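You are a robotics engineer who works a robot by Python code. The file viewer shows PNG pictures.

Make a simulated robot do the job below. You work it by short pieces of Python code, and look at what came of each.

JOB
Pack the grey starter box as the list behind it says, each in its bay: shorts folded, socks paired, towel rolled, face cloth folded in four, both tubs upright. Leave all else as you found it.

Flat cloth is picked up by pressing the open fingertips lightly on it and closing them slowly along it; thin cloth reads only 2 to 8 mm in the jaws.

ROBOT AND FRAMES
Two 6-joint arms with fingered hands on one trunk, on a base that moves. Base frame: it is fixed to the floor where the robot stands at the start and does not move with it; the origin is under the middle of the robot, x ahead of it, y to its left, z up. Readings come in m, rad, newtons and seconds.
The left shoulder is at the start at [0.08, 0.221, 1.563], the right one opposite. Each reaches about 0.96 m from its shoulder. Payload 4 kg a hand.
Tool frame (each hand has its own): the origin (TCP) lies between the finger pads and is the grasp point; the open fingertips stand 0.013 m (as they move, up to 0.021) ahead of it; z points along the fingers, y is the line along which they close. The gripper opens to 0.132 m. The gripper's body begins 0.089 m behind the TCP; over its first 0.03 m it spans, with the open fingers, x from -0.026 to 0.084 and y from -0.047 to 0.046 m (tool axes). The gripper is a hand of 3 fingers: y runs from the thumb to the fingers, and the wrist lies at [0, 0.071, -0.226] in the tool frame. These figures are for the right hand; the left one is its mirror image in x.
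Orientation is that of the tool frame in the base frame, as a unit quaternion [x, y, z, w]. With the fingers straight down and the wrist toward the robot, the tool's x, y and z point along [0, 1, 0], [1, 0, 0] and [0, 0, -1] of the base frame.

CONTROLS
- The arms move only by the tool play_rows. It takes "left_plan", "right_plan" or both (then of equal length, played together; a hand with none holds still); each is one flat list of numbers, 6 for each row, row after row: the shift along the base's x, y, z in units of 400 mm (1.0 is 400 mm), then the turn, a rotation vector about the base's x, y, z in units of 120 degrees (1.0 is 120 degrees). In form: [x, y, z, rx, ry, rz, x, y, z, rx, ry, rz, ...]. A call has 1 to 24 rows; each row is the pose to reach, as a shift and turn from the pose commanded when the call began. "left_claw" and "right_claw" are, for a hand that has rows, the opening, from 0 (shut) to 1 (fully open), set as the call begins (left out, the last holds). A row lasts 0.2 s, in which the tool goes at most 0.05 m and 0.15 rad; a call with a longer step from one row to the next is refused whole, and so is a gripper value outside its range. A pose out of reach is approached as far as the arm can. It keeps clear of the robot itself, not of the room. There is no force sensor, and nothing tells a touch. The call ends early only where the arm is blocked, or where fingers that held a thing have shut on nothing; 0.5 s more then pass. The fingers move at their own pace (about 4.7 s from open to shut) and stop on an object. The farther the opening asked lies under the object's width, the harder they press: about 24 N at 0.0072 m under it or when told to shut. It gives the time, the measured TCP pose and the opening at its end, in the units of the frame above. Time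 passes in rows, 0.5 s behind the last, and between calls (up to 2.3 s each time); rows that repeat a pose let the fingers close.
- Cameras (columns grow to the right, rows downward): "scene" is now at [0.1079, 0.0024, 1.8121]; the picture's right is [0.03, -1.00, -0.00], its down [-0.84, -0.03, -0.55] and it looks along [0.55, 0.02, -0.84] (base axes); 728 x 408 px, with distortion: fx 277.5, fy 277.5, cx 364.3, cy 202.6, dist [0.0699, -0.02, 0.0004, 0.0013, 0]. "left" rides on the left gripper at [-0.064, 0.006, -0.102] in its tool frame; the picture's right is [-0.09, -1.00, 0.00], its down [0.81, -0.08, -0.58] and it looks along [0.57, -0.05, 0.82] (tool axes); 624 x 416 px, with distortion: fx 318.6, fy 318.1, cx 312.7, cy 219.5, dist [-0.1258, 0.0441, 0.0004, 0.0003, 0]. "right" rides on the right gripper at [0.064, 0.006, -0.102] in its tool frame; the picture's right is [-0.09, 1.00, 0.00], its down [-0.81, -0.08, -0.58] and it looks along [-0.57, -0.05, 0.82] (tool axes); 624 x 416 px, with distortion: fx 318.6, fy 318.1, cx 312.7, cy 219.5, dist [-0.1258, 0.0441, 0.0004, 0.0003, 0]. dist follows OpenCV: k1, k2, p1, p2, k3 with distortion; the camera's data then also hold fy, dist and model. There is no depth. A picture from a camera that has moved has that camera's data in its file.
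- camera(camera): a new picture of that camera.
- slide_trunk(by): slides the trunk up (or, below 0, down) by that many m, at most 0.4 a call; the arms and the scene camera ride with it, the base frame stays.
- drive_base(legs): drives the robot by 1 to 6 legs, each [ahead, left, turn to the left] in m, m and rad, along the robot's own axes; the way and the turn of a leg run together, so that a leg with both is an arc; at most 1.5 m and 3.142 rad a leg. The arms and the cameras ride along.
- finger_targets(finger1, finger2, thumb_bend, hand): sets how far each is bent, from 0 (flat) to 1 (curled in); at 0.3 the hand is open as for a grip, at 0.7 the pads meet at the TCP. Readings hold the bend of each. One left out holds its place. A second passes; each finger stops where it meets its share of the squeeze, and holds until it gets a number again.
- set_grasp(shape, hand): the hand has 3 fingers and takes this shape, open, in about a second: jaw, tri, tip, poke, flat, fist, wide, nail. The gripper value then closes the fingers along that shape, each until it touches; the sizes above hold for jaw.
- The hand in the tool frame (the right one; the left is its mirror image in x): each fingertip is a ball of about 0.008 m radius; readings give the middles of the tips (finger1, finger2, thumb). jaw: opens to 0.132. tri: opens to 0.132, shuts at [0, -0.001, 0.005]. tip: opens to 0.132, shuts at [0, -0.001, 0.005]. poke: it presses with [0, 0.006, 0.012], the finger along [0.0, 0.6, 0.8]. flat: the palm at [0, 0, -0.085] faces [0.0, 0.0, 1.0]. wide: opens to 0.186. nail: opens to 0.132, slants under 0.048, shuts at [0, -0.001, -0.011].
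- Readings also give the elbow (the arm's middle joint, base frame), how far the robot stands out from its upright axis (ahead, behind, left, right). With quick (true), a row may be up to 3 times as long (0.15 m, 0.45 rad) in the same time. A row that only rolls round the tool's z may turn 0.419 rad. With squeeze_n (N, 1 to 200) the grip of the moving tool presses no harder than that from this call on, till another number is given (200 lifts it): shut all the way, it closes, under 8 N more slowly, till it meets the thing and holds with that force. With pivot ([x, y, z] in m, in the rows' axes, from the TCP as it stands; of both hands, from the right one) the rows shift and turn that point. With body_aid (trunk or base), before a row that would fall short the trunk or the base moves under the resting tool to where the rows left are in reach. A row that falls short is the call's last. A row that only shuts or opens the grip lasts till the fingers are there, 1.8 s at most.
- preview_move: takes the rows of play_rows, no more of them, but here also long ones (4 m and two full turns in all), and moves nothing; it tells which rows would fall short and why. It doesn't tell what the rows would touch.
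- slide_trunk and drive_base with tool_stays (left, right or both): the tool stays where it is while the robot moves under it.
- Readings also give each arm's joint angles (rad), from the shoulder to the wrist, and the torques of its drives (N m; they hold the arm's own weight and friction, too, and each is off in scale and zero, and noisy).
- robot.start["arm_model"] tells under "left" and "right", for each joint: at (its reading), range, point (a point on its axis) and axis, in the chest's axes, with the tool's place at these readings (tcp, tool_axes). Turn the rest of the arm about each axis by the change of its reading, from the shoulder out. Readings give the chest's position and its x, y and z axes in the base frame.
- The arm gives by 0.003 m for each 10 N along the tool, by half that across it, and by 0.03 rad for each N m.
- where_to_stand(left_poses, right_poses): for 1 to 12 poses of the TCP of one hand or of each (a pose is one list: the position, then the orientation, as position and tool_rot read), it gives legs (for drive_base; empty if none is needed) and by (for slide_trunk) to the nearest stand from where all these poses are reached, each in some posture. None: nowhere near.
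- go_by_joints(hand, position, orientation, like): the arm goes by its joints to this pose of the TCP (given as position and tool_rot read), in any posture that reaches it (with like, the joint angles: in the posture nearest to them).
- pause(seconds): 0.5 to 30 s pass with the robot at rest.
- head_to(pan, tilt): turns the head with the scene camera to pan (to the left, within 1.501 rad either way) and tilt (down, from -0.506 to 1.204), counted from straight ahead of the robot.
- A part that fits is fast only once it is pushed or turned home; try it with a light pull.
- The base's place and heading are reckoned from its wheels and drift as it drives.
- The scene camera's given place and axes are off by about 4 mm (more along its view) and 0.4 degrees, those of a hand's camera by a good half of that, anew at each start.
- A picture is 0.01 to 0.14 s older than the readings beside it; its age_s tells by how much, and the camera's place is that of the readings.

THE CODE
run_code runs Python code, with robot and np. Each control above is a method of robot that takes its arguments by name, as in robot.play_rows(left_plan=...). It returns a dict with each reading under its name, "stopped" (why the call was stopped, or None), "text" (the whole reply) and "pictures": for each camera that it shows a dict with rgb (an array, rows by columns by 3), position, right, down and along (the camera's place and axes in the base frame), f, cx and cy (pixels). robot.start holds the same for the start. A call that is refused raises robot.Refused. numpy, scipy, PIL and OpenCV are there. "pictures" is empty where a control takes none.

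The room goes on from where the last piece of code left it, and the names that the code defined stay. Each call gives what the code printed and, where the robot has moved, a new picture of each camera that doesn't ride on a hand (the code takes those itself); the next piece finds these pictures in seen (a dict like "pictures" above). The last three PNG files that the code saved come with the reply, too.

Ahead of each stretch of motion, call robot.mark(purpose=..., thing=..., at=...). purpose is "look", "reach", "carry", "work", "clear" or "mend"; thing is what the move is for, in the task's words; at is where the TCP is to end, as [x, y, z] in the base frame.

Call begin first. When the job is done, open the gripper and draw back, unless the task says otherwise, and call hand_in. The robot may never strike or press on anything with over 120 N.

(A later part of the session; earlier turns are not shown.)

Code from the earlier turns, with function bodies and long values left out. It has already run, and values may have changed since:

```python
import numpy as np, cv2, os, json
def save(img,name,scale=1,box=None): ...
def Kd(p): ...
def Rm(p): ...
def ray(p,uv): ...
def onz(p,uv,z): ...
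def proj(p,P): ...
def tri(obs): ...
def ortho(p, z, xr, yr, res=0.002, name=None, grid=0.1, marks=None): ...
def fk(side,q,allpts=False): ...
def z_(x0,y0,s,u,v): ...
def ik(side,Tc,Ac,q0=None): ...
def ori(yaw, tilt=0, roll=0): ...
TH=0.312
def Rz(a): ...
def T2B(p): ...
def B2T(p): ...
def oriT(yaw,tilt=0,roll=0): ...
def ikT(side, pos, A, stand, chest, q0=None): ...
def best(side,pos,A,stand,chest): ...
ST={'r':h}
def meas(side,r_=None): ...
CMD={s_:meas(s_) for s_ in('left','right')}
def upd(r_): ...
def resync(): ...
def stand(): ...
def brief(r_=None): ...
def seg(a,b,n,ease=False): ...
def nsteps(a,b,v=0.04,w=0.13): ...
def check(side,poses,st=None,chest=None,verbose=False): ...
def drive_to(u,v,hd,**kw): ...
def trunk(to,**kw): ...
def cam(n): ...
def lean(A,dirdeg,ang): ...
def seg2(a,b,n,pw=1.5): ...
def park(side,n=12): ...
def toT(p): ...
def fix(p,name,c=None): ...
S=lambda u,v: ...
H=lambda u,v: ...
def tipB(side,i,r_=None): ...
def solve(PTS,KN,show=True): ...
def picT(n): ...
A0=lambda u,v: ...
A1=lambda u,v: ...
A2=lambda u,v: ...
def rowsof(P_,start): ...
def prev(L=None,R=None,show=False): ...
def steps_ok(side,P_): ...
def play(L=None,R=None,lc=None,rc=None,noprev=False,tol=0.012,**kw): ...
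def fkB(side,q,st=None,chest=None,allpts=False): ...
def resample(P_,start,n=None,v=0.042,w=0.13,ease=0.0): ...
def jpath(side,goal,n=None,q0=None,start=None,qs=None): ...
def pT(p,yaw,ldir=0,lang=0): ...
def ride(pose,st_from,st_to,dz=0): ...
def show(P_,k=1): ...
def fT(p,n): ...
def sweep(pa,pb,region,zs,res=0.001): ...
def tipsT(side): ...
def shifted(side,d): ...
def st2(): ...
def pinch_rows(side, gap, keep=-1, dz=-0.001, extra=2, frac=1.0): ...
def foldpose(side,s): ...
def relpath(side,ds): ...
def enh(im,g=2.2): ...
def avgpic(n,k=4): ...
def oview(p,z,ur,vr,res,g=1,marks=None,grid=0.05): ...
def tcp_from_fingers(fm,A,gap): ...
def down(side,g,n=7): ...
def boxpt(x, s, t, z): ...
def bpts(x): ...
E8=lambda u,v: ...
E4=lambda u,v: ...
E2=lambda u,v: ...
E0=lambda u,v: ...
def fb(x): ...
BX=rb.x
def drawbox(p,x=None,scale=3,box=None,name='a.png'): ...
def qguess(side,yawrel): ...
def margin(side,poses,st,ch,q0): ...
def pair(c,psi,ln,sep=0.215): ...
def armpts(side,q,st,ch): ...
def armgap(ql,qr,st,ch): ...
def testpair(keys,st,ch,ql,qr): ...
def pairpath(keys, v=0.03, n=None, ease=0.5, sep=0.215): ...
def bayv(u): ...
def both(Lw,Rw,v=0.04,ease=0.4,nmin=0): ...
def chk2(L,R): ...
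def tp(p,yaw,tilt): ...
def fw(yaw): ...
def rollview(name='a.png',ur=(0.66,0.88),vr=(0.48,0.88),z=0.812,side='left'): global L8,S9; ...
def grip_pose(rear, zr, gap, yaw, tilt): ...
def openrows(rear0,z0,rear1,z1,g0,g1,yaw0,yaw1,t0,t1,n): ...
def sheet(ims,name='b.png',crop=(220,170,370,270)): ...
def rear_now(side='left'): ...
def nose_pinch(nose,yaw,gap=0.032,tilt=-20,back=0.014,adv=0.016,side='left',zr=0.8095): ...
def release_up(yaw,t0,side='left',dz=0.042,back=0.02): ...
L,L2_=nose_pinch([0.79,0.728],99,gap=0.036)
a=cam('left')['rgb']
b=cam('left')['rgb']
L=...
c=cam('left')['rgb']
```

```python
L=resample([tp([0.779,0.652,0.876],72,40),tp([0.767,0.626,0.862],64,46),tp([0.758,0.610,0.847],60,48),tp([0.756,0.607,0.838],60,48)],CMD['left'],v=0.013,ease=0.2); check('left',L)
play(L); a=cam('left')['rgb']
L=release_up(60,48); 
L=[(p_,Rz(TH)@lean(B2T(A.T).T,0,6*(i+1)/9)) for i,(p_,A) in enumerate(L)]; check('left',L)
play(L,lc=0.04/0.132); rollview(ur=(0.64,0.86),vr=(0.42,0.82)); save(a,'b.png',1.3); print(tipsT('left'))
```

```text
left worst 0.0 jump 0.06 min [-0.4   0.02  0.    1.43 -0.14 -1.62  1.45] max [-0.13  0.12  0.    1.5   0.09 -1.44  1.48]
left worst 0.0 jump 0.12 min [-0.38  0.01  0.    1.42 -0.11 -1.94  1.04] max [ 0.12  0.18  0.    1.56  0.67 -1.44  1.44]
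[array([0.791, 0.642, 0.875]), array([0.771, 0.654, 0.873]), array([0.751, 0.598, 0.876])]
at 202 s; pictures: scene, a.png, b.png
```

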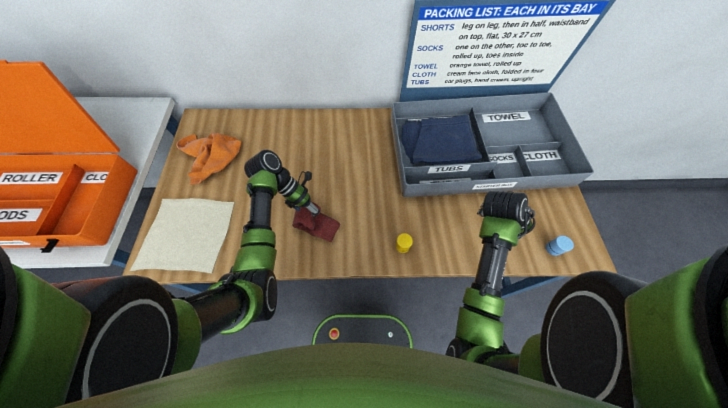

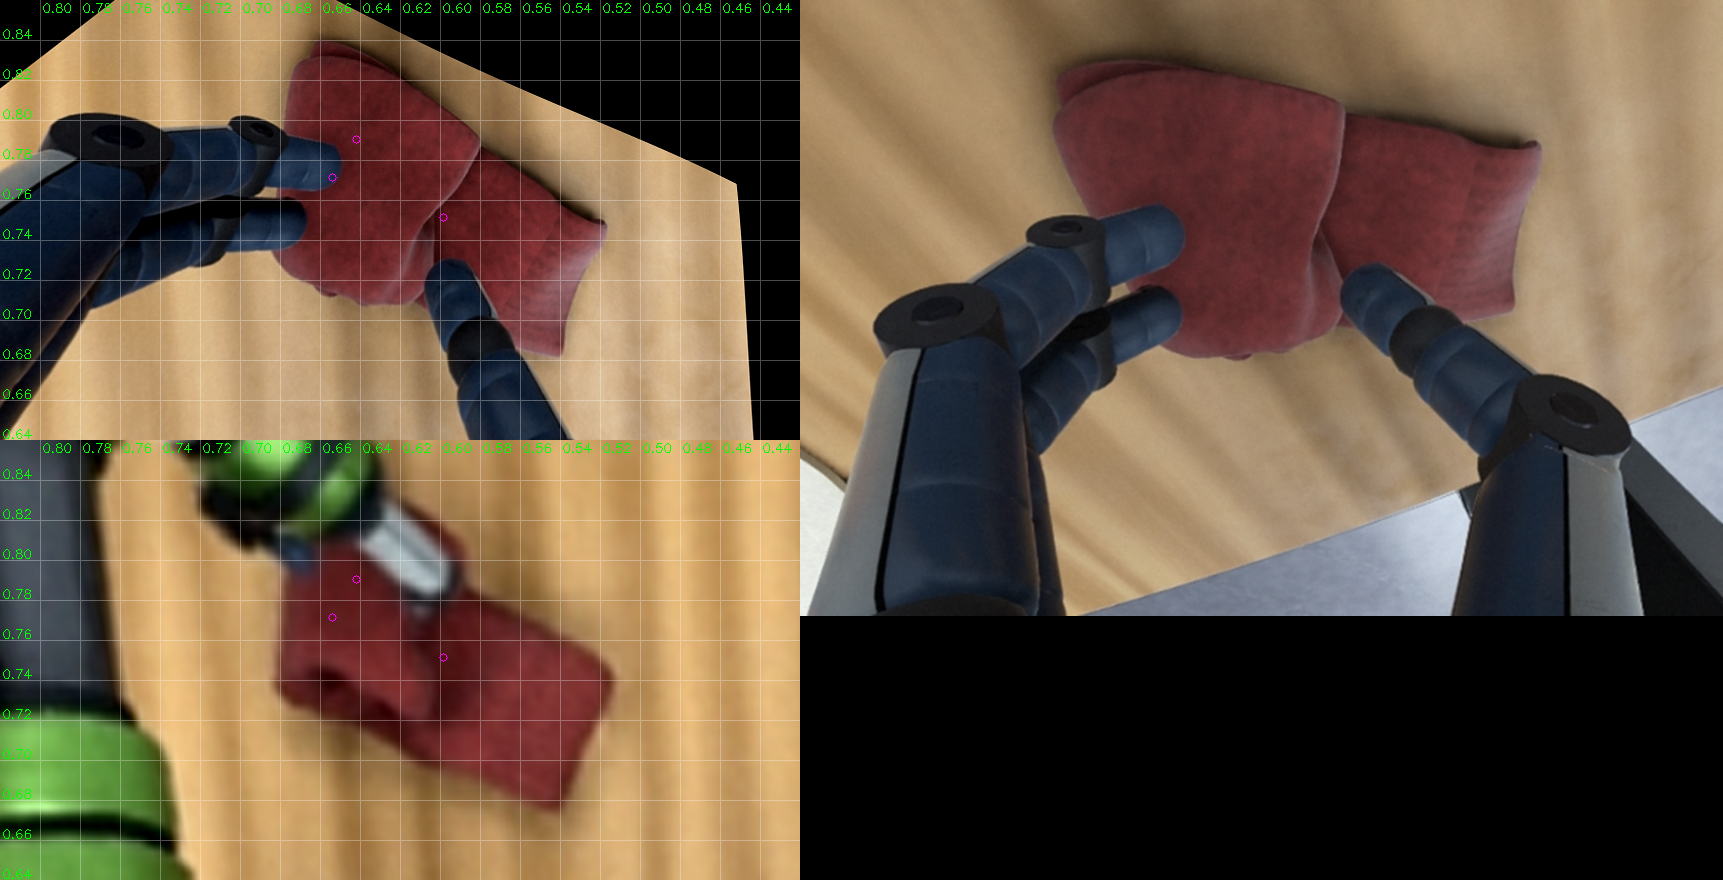

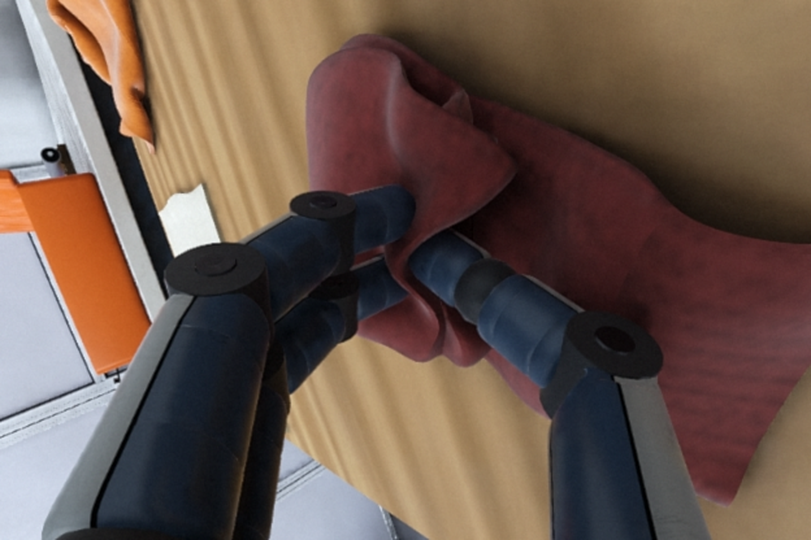

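```python
def addlean(P_,ang,k0=1,k1=1):
    n=len(P_); return [(p_,Rz(TH)@lean(B2T(A.T).T,0,ang*(k0+(k1-k0)*(i+1)/n))) for i,(p_,A) in enumerate(P_)]
L,L2_=nose_pinch([0.782,0.679],79,gap=0.04); check('left',L+L2_)
play(L,lc=0.04/0.132); a=cam('left')['rgb']; play(L2_,lc=0); b=cam('left')['rgb']; print(B2T(CMD['left'][0]),ST['r']['left_fingertips'])
L=resample([tp([0.778,0.668,0.845],77,-5),tp([0.770,0.650,0.871],72,14),tp([0.756,0.620,0.886],66,32),tp([0.744,0.595,0.882],63,40)],CMD['left'],v=0.015,ease=0.2); check('left',L)
play(L); c=cam('left')['rgb']; sheet([a,b,c],crop=(240,170,390,270))
```

```text
left worst 0.0 jump 0.11 min [ 0.16  0.2   0.    0.78  0.71 -1.94  0.97] max [ 0.34  0.41  0.    1.36  0.89 -1.8   1.13]
[0.78  0.67  0.818] [[-0.0123, 0.0033, 0.0056], [0.0123, 0.0046, 0.0055], [-0.0001, -0.0195, 0.0038]]
left worst 0.0 jump 0.15 min [-0.36  0.    0.    0.97  0.   -1.8   1.05] max [ 0.3   0.34  0.    1.63  0.83 -1.63  1.47]
at 210 s; pictures: scene, b.png
```

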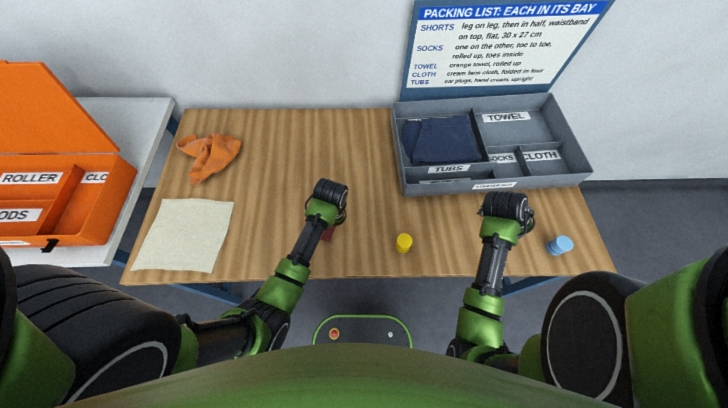

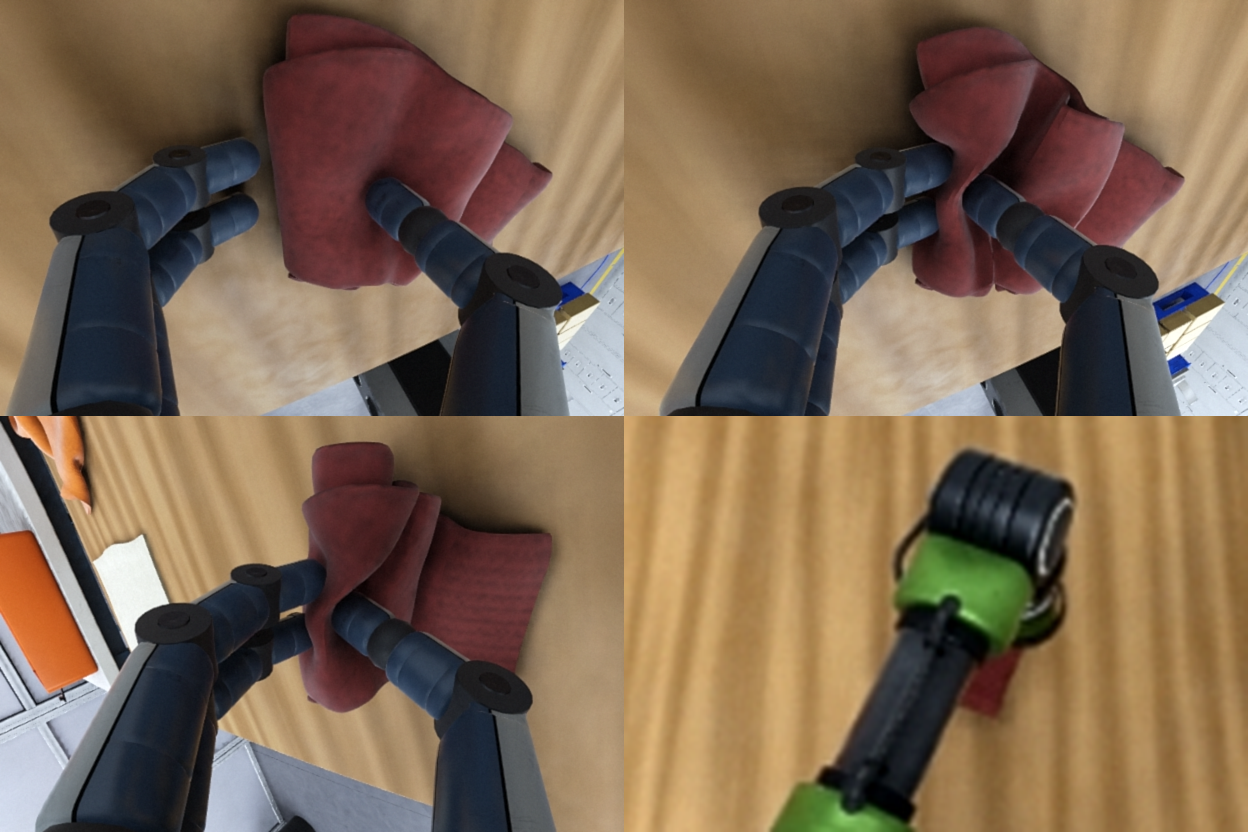

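```python
L=resample([tp([0.733,0.572,0.871],63,45),tp([0.723,0.553,0.854],63,48),tp([0.721,0.549,0.842],63,48)],CMD['left'],v=0.013,ease=0.2); check('left',L)
play(L); a=cam('left')['rgb']
L=addlean(release_up(63,48,dz=0.045),6,0,1); check('left',L)
play(L,lc=0.055/0.132); rollview(ur=(0.62,0.84),vr=(0.40,0.76)); save(a,'b.png',1.3); print(tipsT('left'))
```

```text
left worst 0.0 jump 0.05 min [-0.57  0.    0.    1.44 -0.14 -1.61  1.51] max [-0.4   0.03  0.    1.6  -0.03 -1.48  1.69]
left worst 0.0 jump 0.13 min [-0.56 -0.02  0.    1.46 -0.11 -1.87  1.21] max [-0.01  0.06  0.    1.65  0.72 -1.48  1.67]
[array([0.758, 0.591, 0.882]), array([0.736, 0.603, 0.879]), array([0.714, 0.533, 0.884])]
at 216 s; pictures: scene, a.png, b.png
```

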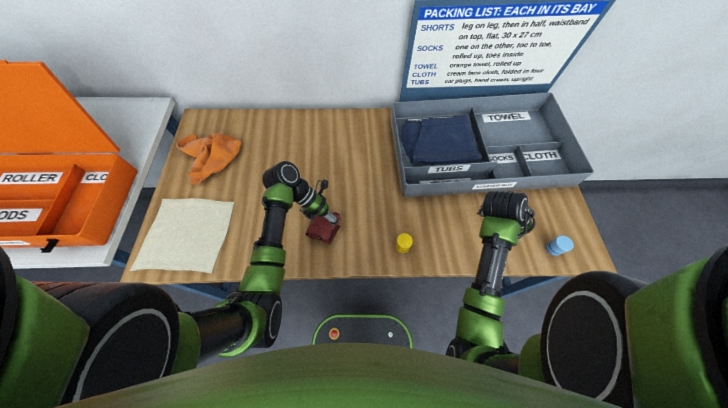

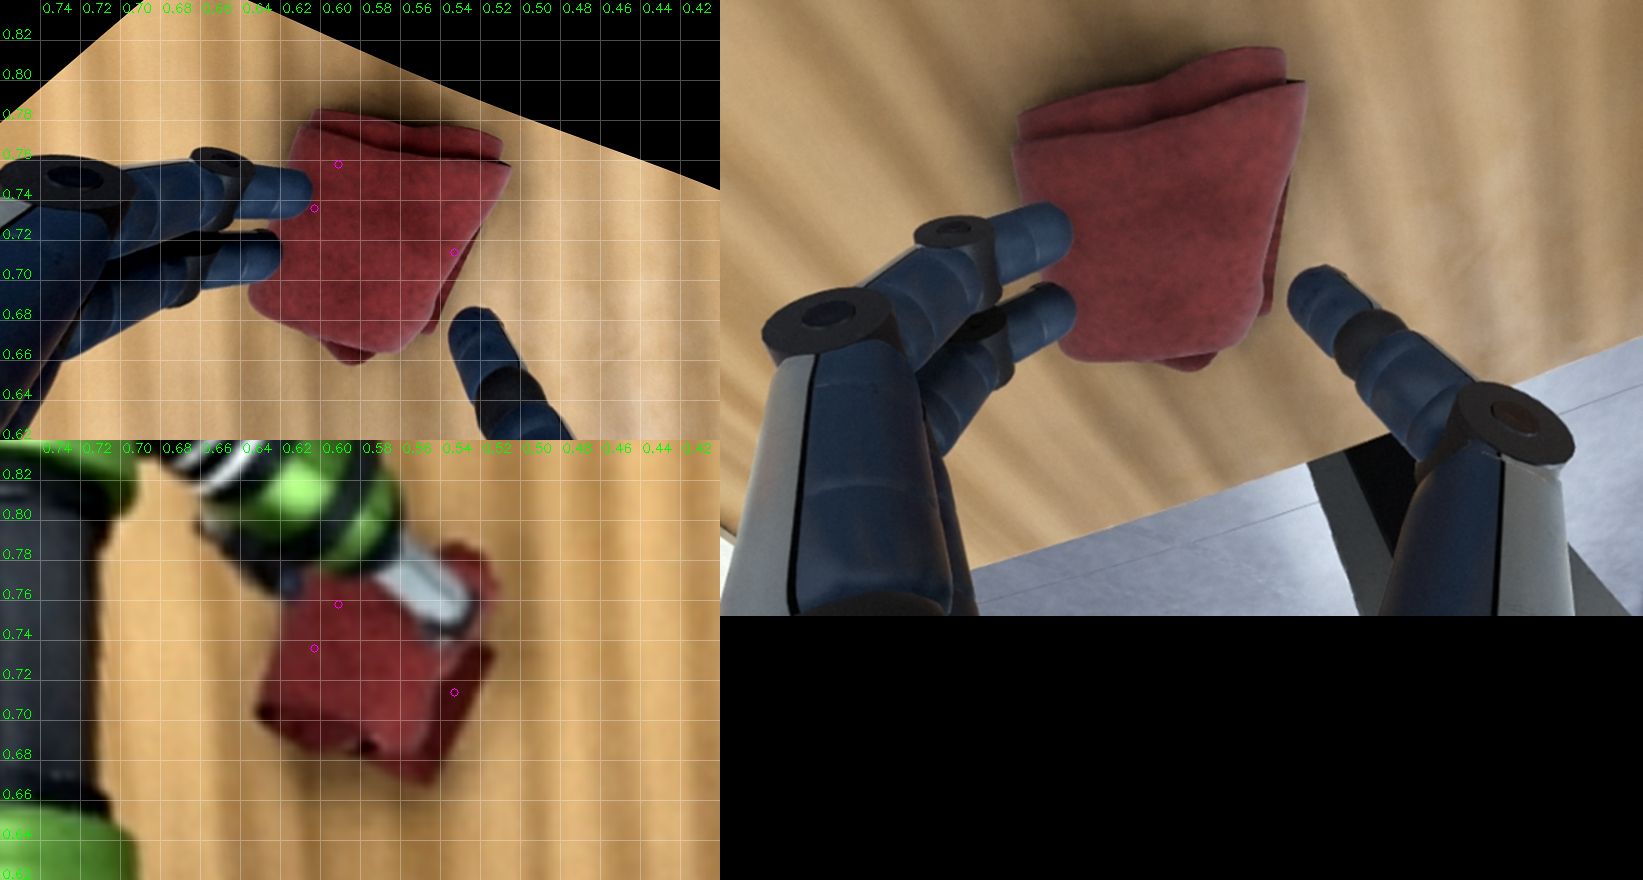

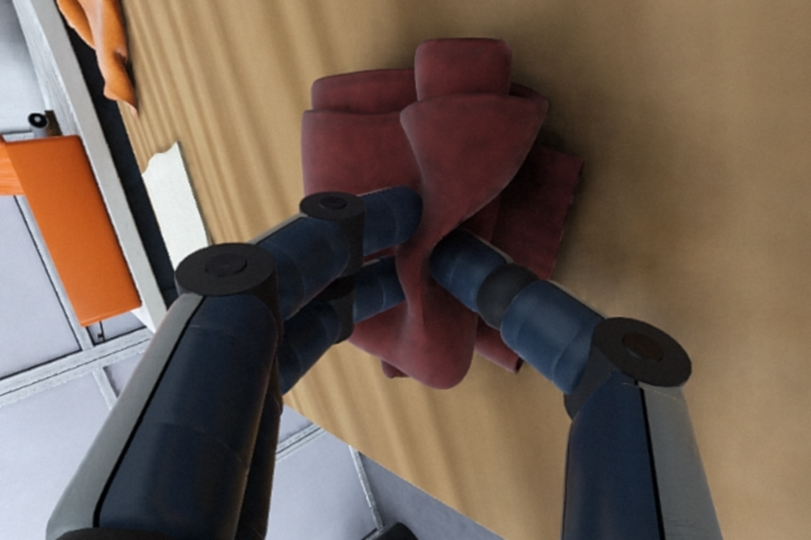

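```python
robot.mark(purpose="reach",thing="sock roll",at=list(T2B([0.735,0.615,0.818])))
L,L2_=nose_pinch([0.735,0.624],71,gap=0.046,tilt=-18); check('left',L+L2_)
play(L,lc=0.046/0.132); a=cam('left')['rgb']; play(L2_,lc=0); b=cam('left')['rgb']; p0=B2T(CMD['left'][0]); print(p0,ST['r']['left_fingertips'])
SG=(0.44,0.07,-5)
for p_,t,ln in(([0.98,-0.13,1.0],0,25),([0.98,-0.14,0.90],-5,5),([0.98,-0.105,0.835],-18,0)):
    g=addlean([tp(p_,94,t)],ln)[0]; print(ikT('left',p_,g[1],SG,1.495,qguess('left',110)))
hov=addlean([tp([0.98,-0.13,1.01],94,0)],25)[0]; g=ride(hov,SG,stand()); show([g])
```

```text
left worst 0.0 jump 0.09 min [ 0.03  0.07  0.    1.07  0.75 -1.93  1.04] max [ 0.22  0.23  0.    1.54  0.88 -1.86  1.21]
[0.732 0.615 0.818] [[-0.0121, 0.0037, 0.0043], [0.012, 0.0008, 0.0033], [0.0001, -0.0219, 0.0036]]
(array([-0.706,  0.281,  0.   ,  1.567,  0.223, -1.05 ,  2.244]), np.float64(4.2117135873283785e-10))
(array([-0.594,  0.422,  0.   ,  1.109,  0.615, -0.982,  2.084]), np.float64(1.1867052160089044e-12))
(array([-0.445,  0.391,  0.   ,  0.886,  1.085, -0.913,  1.628]), np.float64(7.314899915627291e-12))
    [0.814 0.277 1.01 ] z [ 0.42  0.04 -0.91] y [-0.15  0.99 -0.03]
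at 221 s; pictures: scene
```

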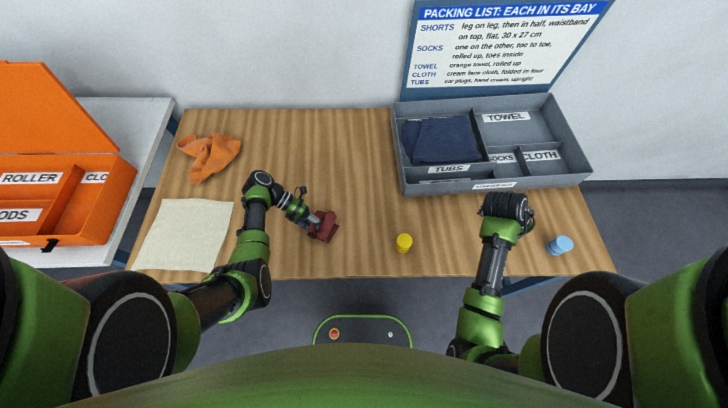

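```python
import inspect
print(stand()); 
try:
    brief()
except Exception as e: print(e)
```

```text
(np.float64(0.25910140334531667), np.float64(0.4309722065104518), np.float64(-0.2291831180523295))
t 220.8 stopped None stand [ 0.259  0.431 -0.229] chest 1.4947
  left T [0.732 0.614 0.82 ] err [ 0.6 -0.5  2. ] rot 0.5 gap 0.012 q [ 0.21  0.24  0.    1.07  0.86 -1.86  1.03]
  right T [0.708 0.029 0.96 ] err [ 0.1 -0.7 -0.2] rot 0.1 gap 0.0546 q [ 0.32 -0.18  0.    2.01 -0.62 -1.51 -1.29]
at 221 s; pictures: none, as the robot has not moved
```

```python
SG=(0.44,0.07,-5)
hov=addlean([tp([0.98,-0.13,1.01],94,0)],25)[0]
g=ride(hov,SG,stand())
print(B2T(g[0]))
p0=B2T(CMD['left'][0]); print(p0)
way=[tp(p0+[0,0,0.012],71,-17),tp(p0+[0.003,-0.004,0.04],73,-14),addlean([tp(p0+[0.012,-0.035,0.09],80,-9)],8)[0],addlean([tp([0.77,0.48,0.97],90,-4)],18)[0],g]
L=resample(way,CMD['left'],v=0.032,ease=0.6)
print(len(L)); qs=check('left',L); print(prev(L,None))
print(show(L) if 'show' in globals() else '')
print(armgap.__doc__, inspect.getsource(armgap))
```

```text
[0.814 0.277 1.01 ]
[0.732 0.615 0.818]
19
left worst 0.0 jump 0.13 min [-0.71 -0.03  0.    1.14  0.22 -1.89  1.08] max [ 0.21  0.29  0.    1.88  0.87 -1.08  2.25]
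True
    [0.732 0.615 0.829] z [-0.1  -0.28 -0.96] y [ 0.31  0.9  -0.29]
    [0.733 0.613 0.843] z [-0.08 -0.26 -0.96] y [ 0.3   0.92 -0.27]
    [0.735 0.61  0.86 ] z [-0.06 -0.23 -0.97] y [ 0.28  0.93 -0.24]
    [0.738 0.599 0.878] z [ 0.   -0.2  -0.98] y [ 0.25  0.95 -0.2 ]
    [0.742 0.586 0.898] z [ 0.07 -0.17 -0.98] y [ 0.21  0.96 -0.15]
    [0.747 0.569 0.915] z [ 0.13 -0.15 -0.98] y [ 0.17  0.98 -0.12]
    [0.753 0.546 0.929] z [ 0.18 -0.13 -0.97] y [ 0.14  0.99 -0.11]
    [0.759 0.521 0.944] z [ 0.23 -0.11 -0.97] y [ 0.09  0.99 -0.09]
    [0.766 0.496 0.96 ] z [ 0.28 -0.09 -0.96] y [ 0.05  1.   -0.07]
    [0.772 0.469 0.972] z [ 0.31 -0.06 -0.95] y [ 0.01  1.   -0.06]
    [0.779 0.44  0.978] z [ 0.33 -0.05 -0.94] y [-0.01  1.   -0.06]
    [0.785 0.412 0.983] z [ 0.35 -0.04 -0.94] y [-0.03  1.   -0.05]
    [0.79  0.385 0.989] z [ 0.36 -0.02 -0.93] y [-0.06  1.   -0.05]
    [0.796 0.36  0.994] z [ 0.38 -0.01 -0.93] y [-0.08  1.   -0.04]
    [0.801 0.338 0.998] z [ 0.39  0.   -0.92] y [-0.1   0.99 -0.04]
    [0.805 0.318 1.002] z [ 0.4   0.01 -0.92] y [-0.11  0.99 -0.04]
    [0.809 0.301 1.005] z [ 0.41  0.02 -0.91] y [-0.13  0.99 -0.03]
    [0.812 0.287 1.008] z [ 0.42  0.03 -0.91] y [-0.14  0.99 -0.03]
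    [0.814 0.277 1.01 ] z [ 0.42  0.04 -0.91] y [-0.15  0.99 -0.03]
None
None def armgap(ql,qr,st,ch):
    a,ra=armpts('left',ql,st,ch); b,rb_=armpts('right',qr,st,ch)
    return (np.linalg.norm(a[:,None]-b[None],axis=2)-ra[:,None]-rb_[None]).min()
at 222 s; pictures: scene
```

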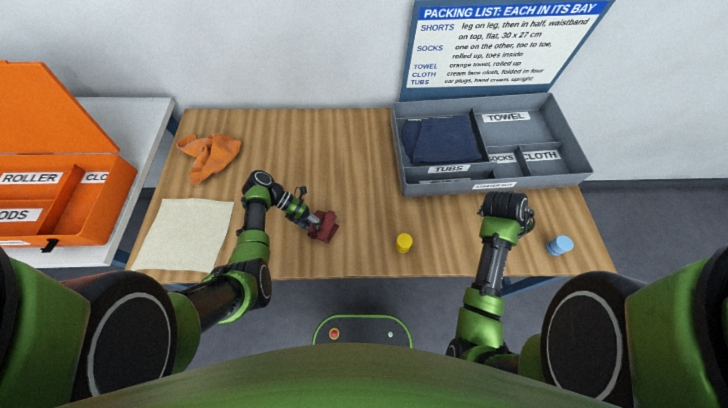

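```python
robot.mark(purpose="carry",thing="rolled socks",at=[float(x) for x in T2B([0.98,-0.105,0.835])])
play(L[:7],None)
brief()
Lp=picT('left'); S=fT(avgpic('scene'),'scene')
save(Lp['rgb'],'a.png',1.6)
save(enh(S['rgb'],1.3),'b.png',5,(260,150,400,270))
```

```text
t 224.1 stopped None stand [ 0.259  0.431 -0.229] chest 1.4946
  left T [0.753 0.544 0.93 ] err [-0.1 -1.2  0.3] rot 0.2 gap 0.012 q [-0.02 -0.    0.    1.75  0.82 -1.63  1.49]
  right T [0.708 0.028 0.959] err [ 0.5 -0.8 -0.4] rot 0.0 gap 0.0546 q [ 0.32 -0.18  0.    2.   -0.62 -1.51 -1.29]
at 225 s; pictures: scene, a.png, b.png
```

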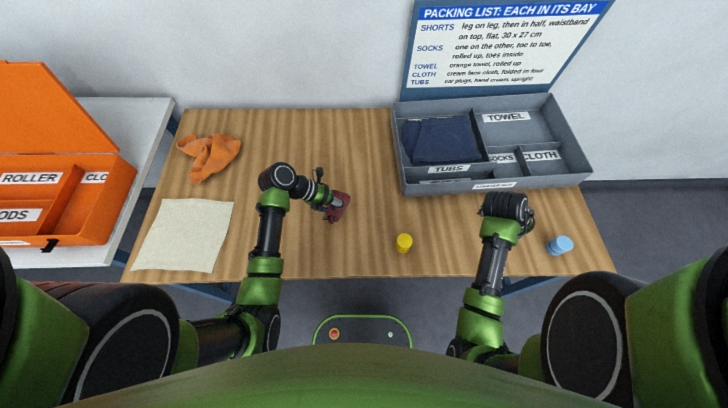

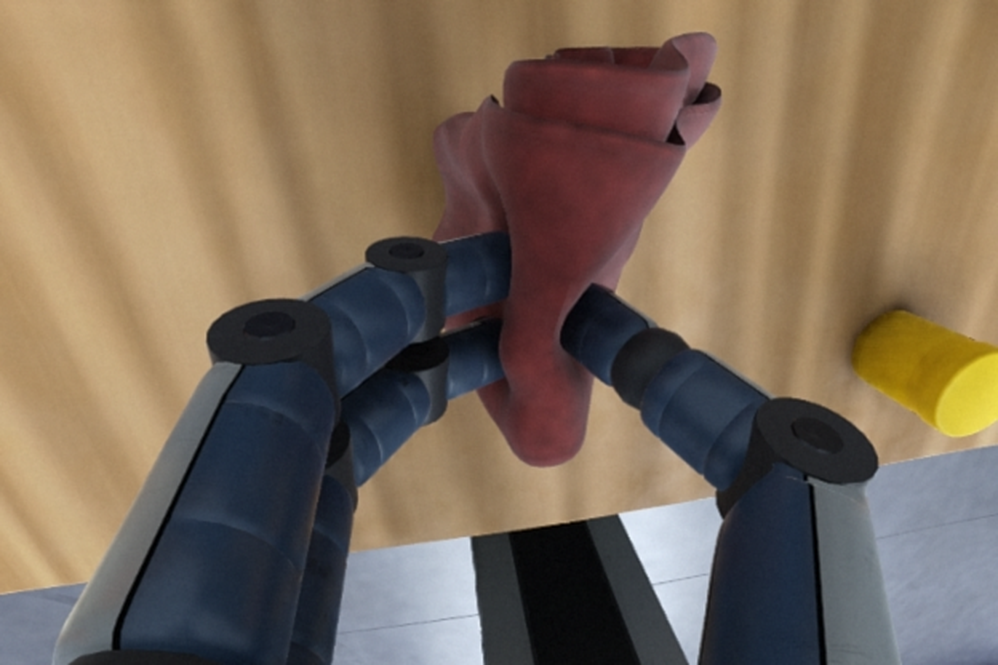

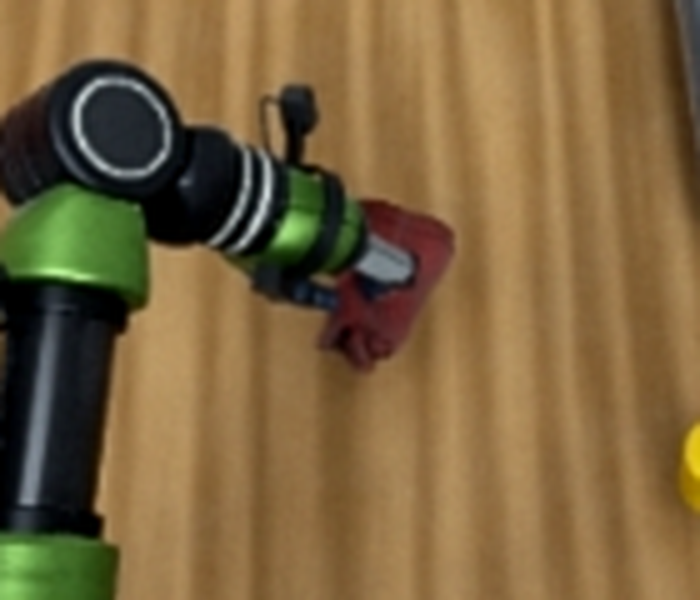

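```python
L2=resample(L[7:],CMD['left'],v=0.034,ease=0.6)
play(L2,None)
brief()
Lp=picT('left'); Rp=picT('right'); S=fT(avgpic('scene'),'scene')
save(Lp['rgb'],'a.png',1.6)
save(Rp['rgb'],'c.png',1.6)
save(enh(S['rgb'],1.3),'b.png',5,(330,130,470,270))
```

```text
t 228.5 stopped None stand [ 0.259  0.431 -0.229] chest 1.4946
  left T [0.814 0.276 1.01 ] err [-0.3 -0.9  0.3] rot 0.4 gap 0.0118 q [-0.7   0.29  0.    1.59  0.22 -1.07  2.24]
  right T [0.708 0.028 0.959] err [ 0.4 -1.4 -0.7] rot 0.2 gap 0.0546 q [ 0.32 -0.18  0.    2.01 -0.62 -1.51 -1.29]
at 229 s; pictures: scene, a.png, c.png, b.png
```

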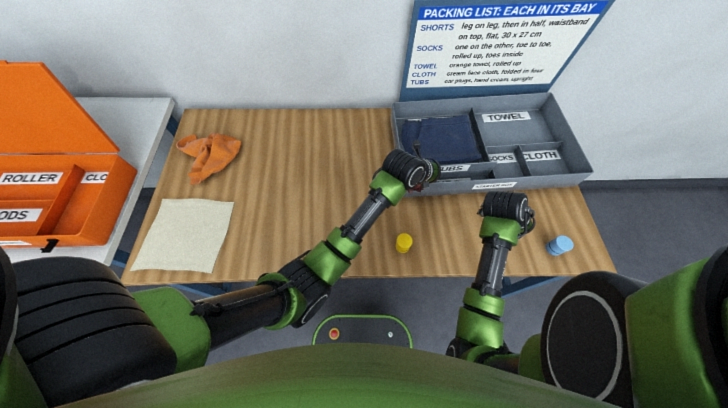

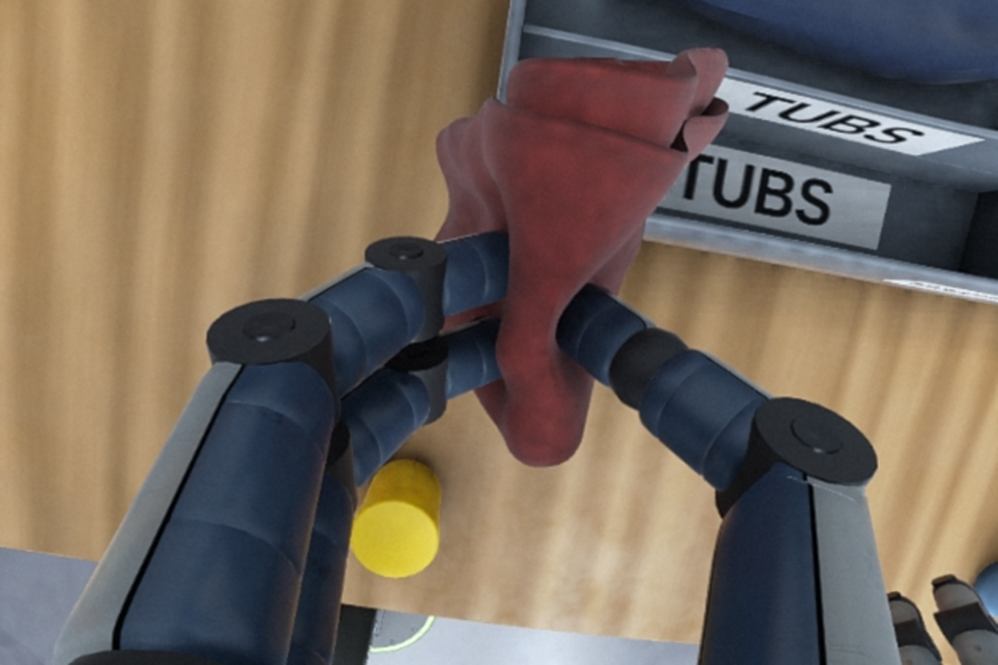

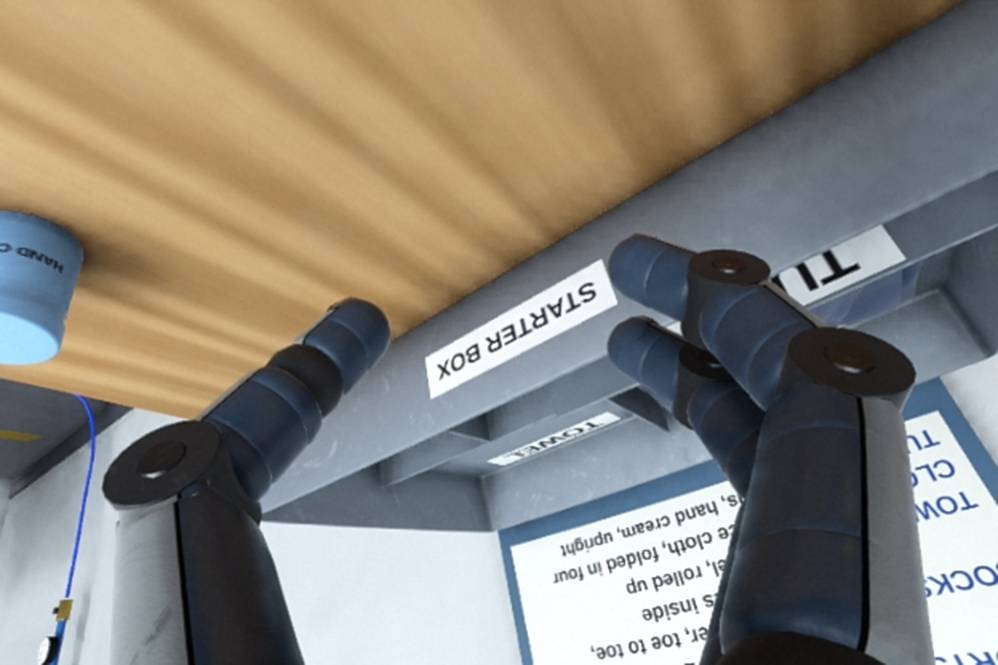

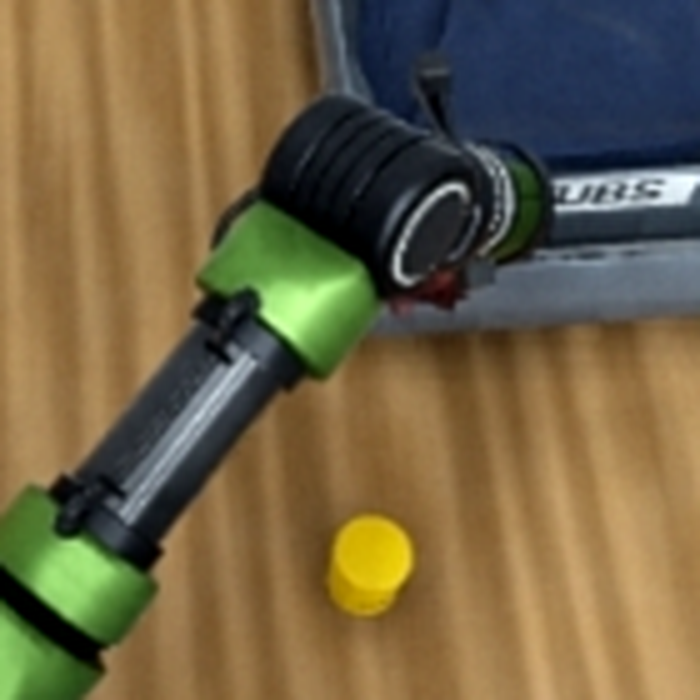

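```python
r=drive_to(*SG); print(r['stopped'])
Lp=picT('left'); resync(); brief(); S=fT(avgpic('scene'),'scene')
save(Lp['rgb'],'a.png',1.6)
drawbox(S,scale=3,box=(180,60,560,300),name='b.png')
drawbox(Lp,scale=2,name='c.png')
```

```text
None
t 232.2 stopped None stand [ 0.44   0.067 -4.641] chest 1.4947
  left T [ 0.978 -0.129  1.01 ] err [0. 0. 0.] rot 0.0 gap 0.0118 q [-0.7   0.29  0.    1.59  0.22 -1.07  2.24]
  right T [ 0.853 -0.369  0.96 ] err [0. 0. 0.] rot 0.0 gap 0.0546 q [ 0.32 -0.18  0.    2.01 -0.62 -1.51 -1.29]
at 233 s; pictures: scene, a.png, b.png, c.png
```

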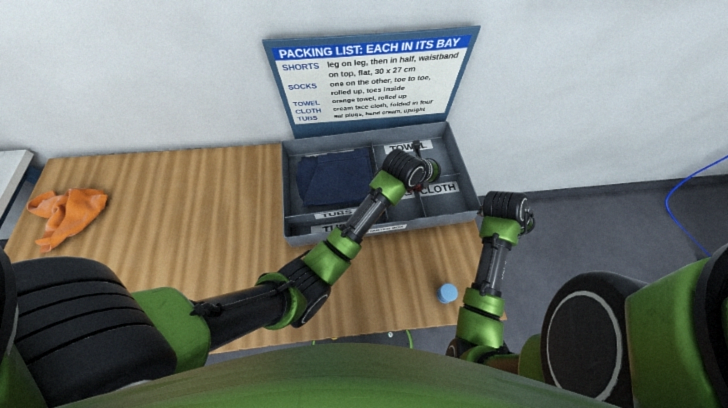

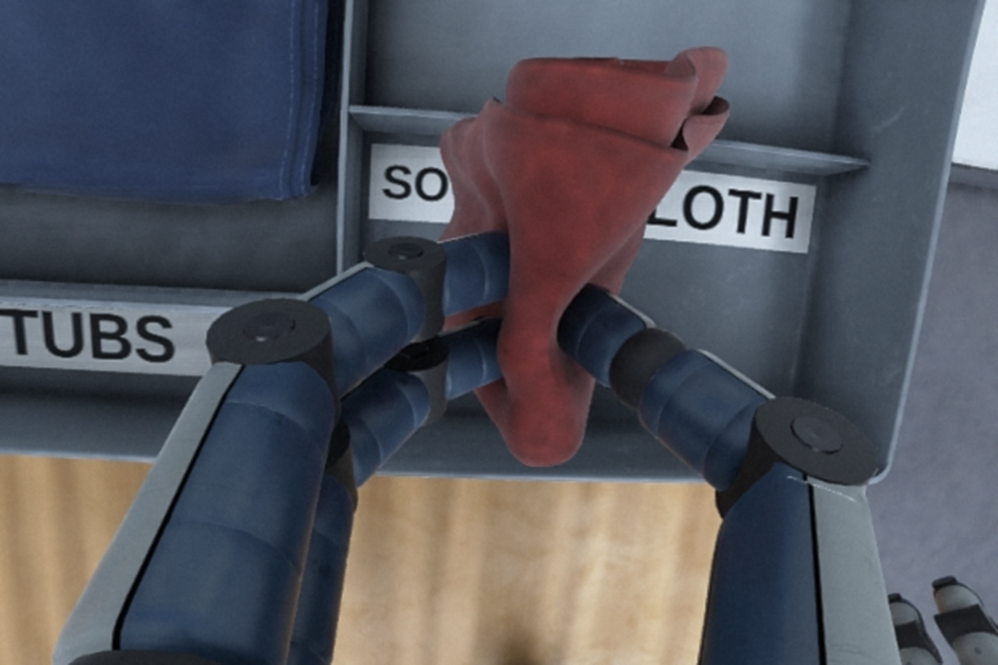

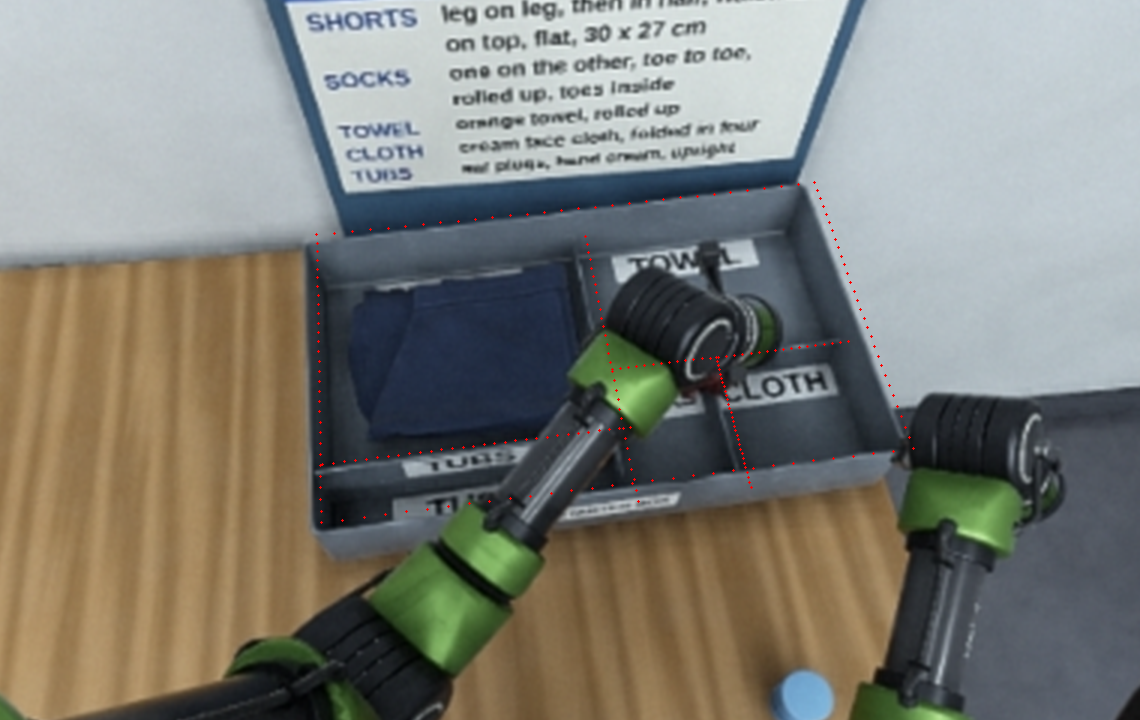

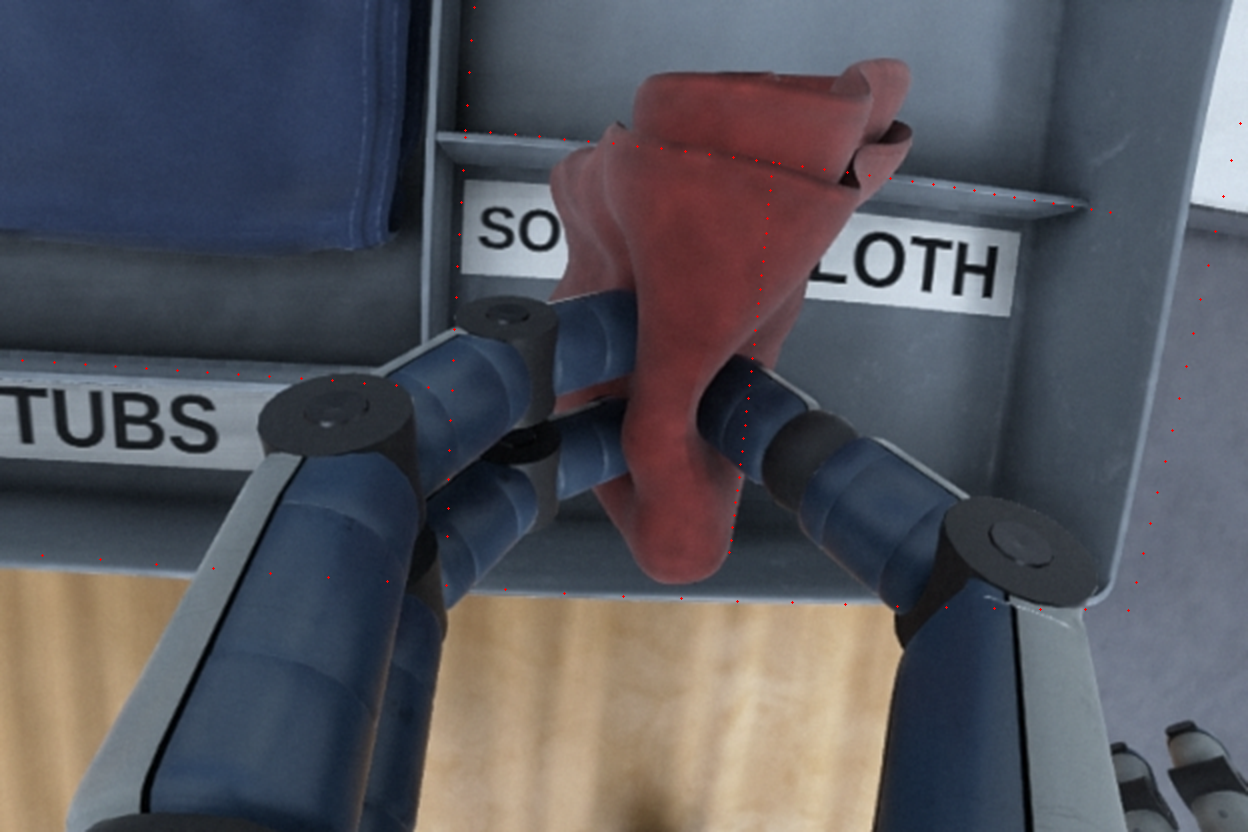

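```python
print(BX)
for px,sc,P,(s,t,z) in [((434,132),2,Lp,(0.347,0.178,0.843)),((1087,204),2,Lp,(0.649,0.178,0.843)),((1103,603),2,Lp,(0.649,0,0.8985)),((427,330),2,Lp,(0.347,0.09,0.843))]:
    q=onz(P,(np.array(px)/sc-0.5),z); print(np.round(q,4),np.round(boxpt(BX,s,t,z),4))
for px,(s,t,z) in [((305,243),(0,0.391,0.8985)),((803,184),(0.649,0.391,0.8985)),((311,531),(0,0,0.8985)),((897,452),(0.649,0,0.8985))]:
    q=onz(S,(np.array(px)/3-0.5+[180,60]),z); print(np.round(q,4),np.round(boxpt(BX,s,t,z),4))
```

```text
[0.865 0.275 0.065 0.649 0.391 0.898 0.843 0.888 0.347 0.073 0.178 0.479]
[ 1.063 -0.047  0.843] [ 1.065 -0.06   0.843]
[ 1.086 -0.348  0.843] [ 1.085 -0.361  0.843]
[ 0.909 -0.358  0.898] [ 0.907 -0.373  0.898]
[ 0.98  -0.053  0.843] [ 0.977 -0.066  0.843]
[1.243 0.314 0.898] [1.255 0.3   0.898]
[ 1.297 -0.332  0.898] [ 1.297 -0.348  0.898]
[0.857 0.285 0.898] [0.865 0.275 0.898]
[ 0.904 -0.354  0.898] [ 0.907 -0.373  0.898]
at 233 s; pictures: none, as the robot has not moved
```

```python
BX=np.array(BX); BX[1]+=0.0135
yw=93.7
down=[addlean([tp([0.985,-0.145,0.965],yw,0)],13)[0],addlean([tp([0.988,-0.155,0.925],yw,0)],4)[0],tp([0.988,-0.152,0.905],yw,0)]
lay=[tp([0.988,-0.14,0.885],yw,-2),tp([0.988,-0.124,0.864],yw,-5),tp([0.988,-0.11,0.848],yw,-8),tp([0.988,-0.102,0.836],yw,-10)]
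La=resample(down,CMD['left'],v=0.025,ease=0.5); Lb=resample(lay,La[-1],v=0.014,ease=0.4)
check('left',La+Lb); print(len(La),len(Lb),prev(La+Lb,None))
play(La,None); brief()
Lp=picT('left'); S=fT(avgpic('scene'),'scene')
drawbox(Lp,scale=2,name='c.png'); save(enh(S['rgb'],1.3),'b.png',6,(350,130,490,240))
```

```text
left worst 0.0 jump 0.15 min [-0.7   0.31  0.    0.85  0.26 -1.09  1.77] max [-0.48  0.56  0.    1.54  0.89 -0.93  2.25]
6 8 True
t 234.5 stopped None stand [ 0.44   0.067 -4.641] chest 1.4946
  left T [ 0.988 -0.152  0.905] err [-0.3  0.1  0.3] rot 0.2 gap 0.0118 q [-0.6   0.58  0.    0.89  0.58 -1.04  2.13]
  right T [ 0.853 -0.369  0.959] err [ 0.3 -0.5 -0.3] rot 0.0 gap 0.0546 q [ 0.32 -0.18  0.    2.01 -0.62 -1.51 -1.29]
at 235 s; pictures: scene, c.png, b.png
```

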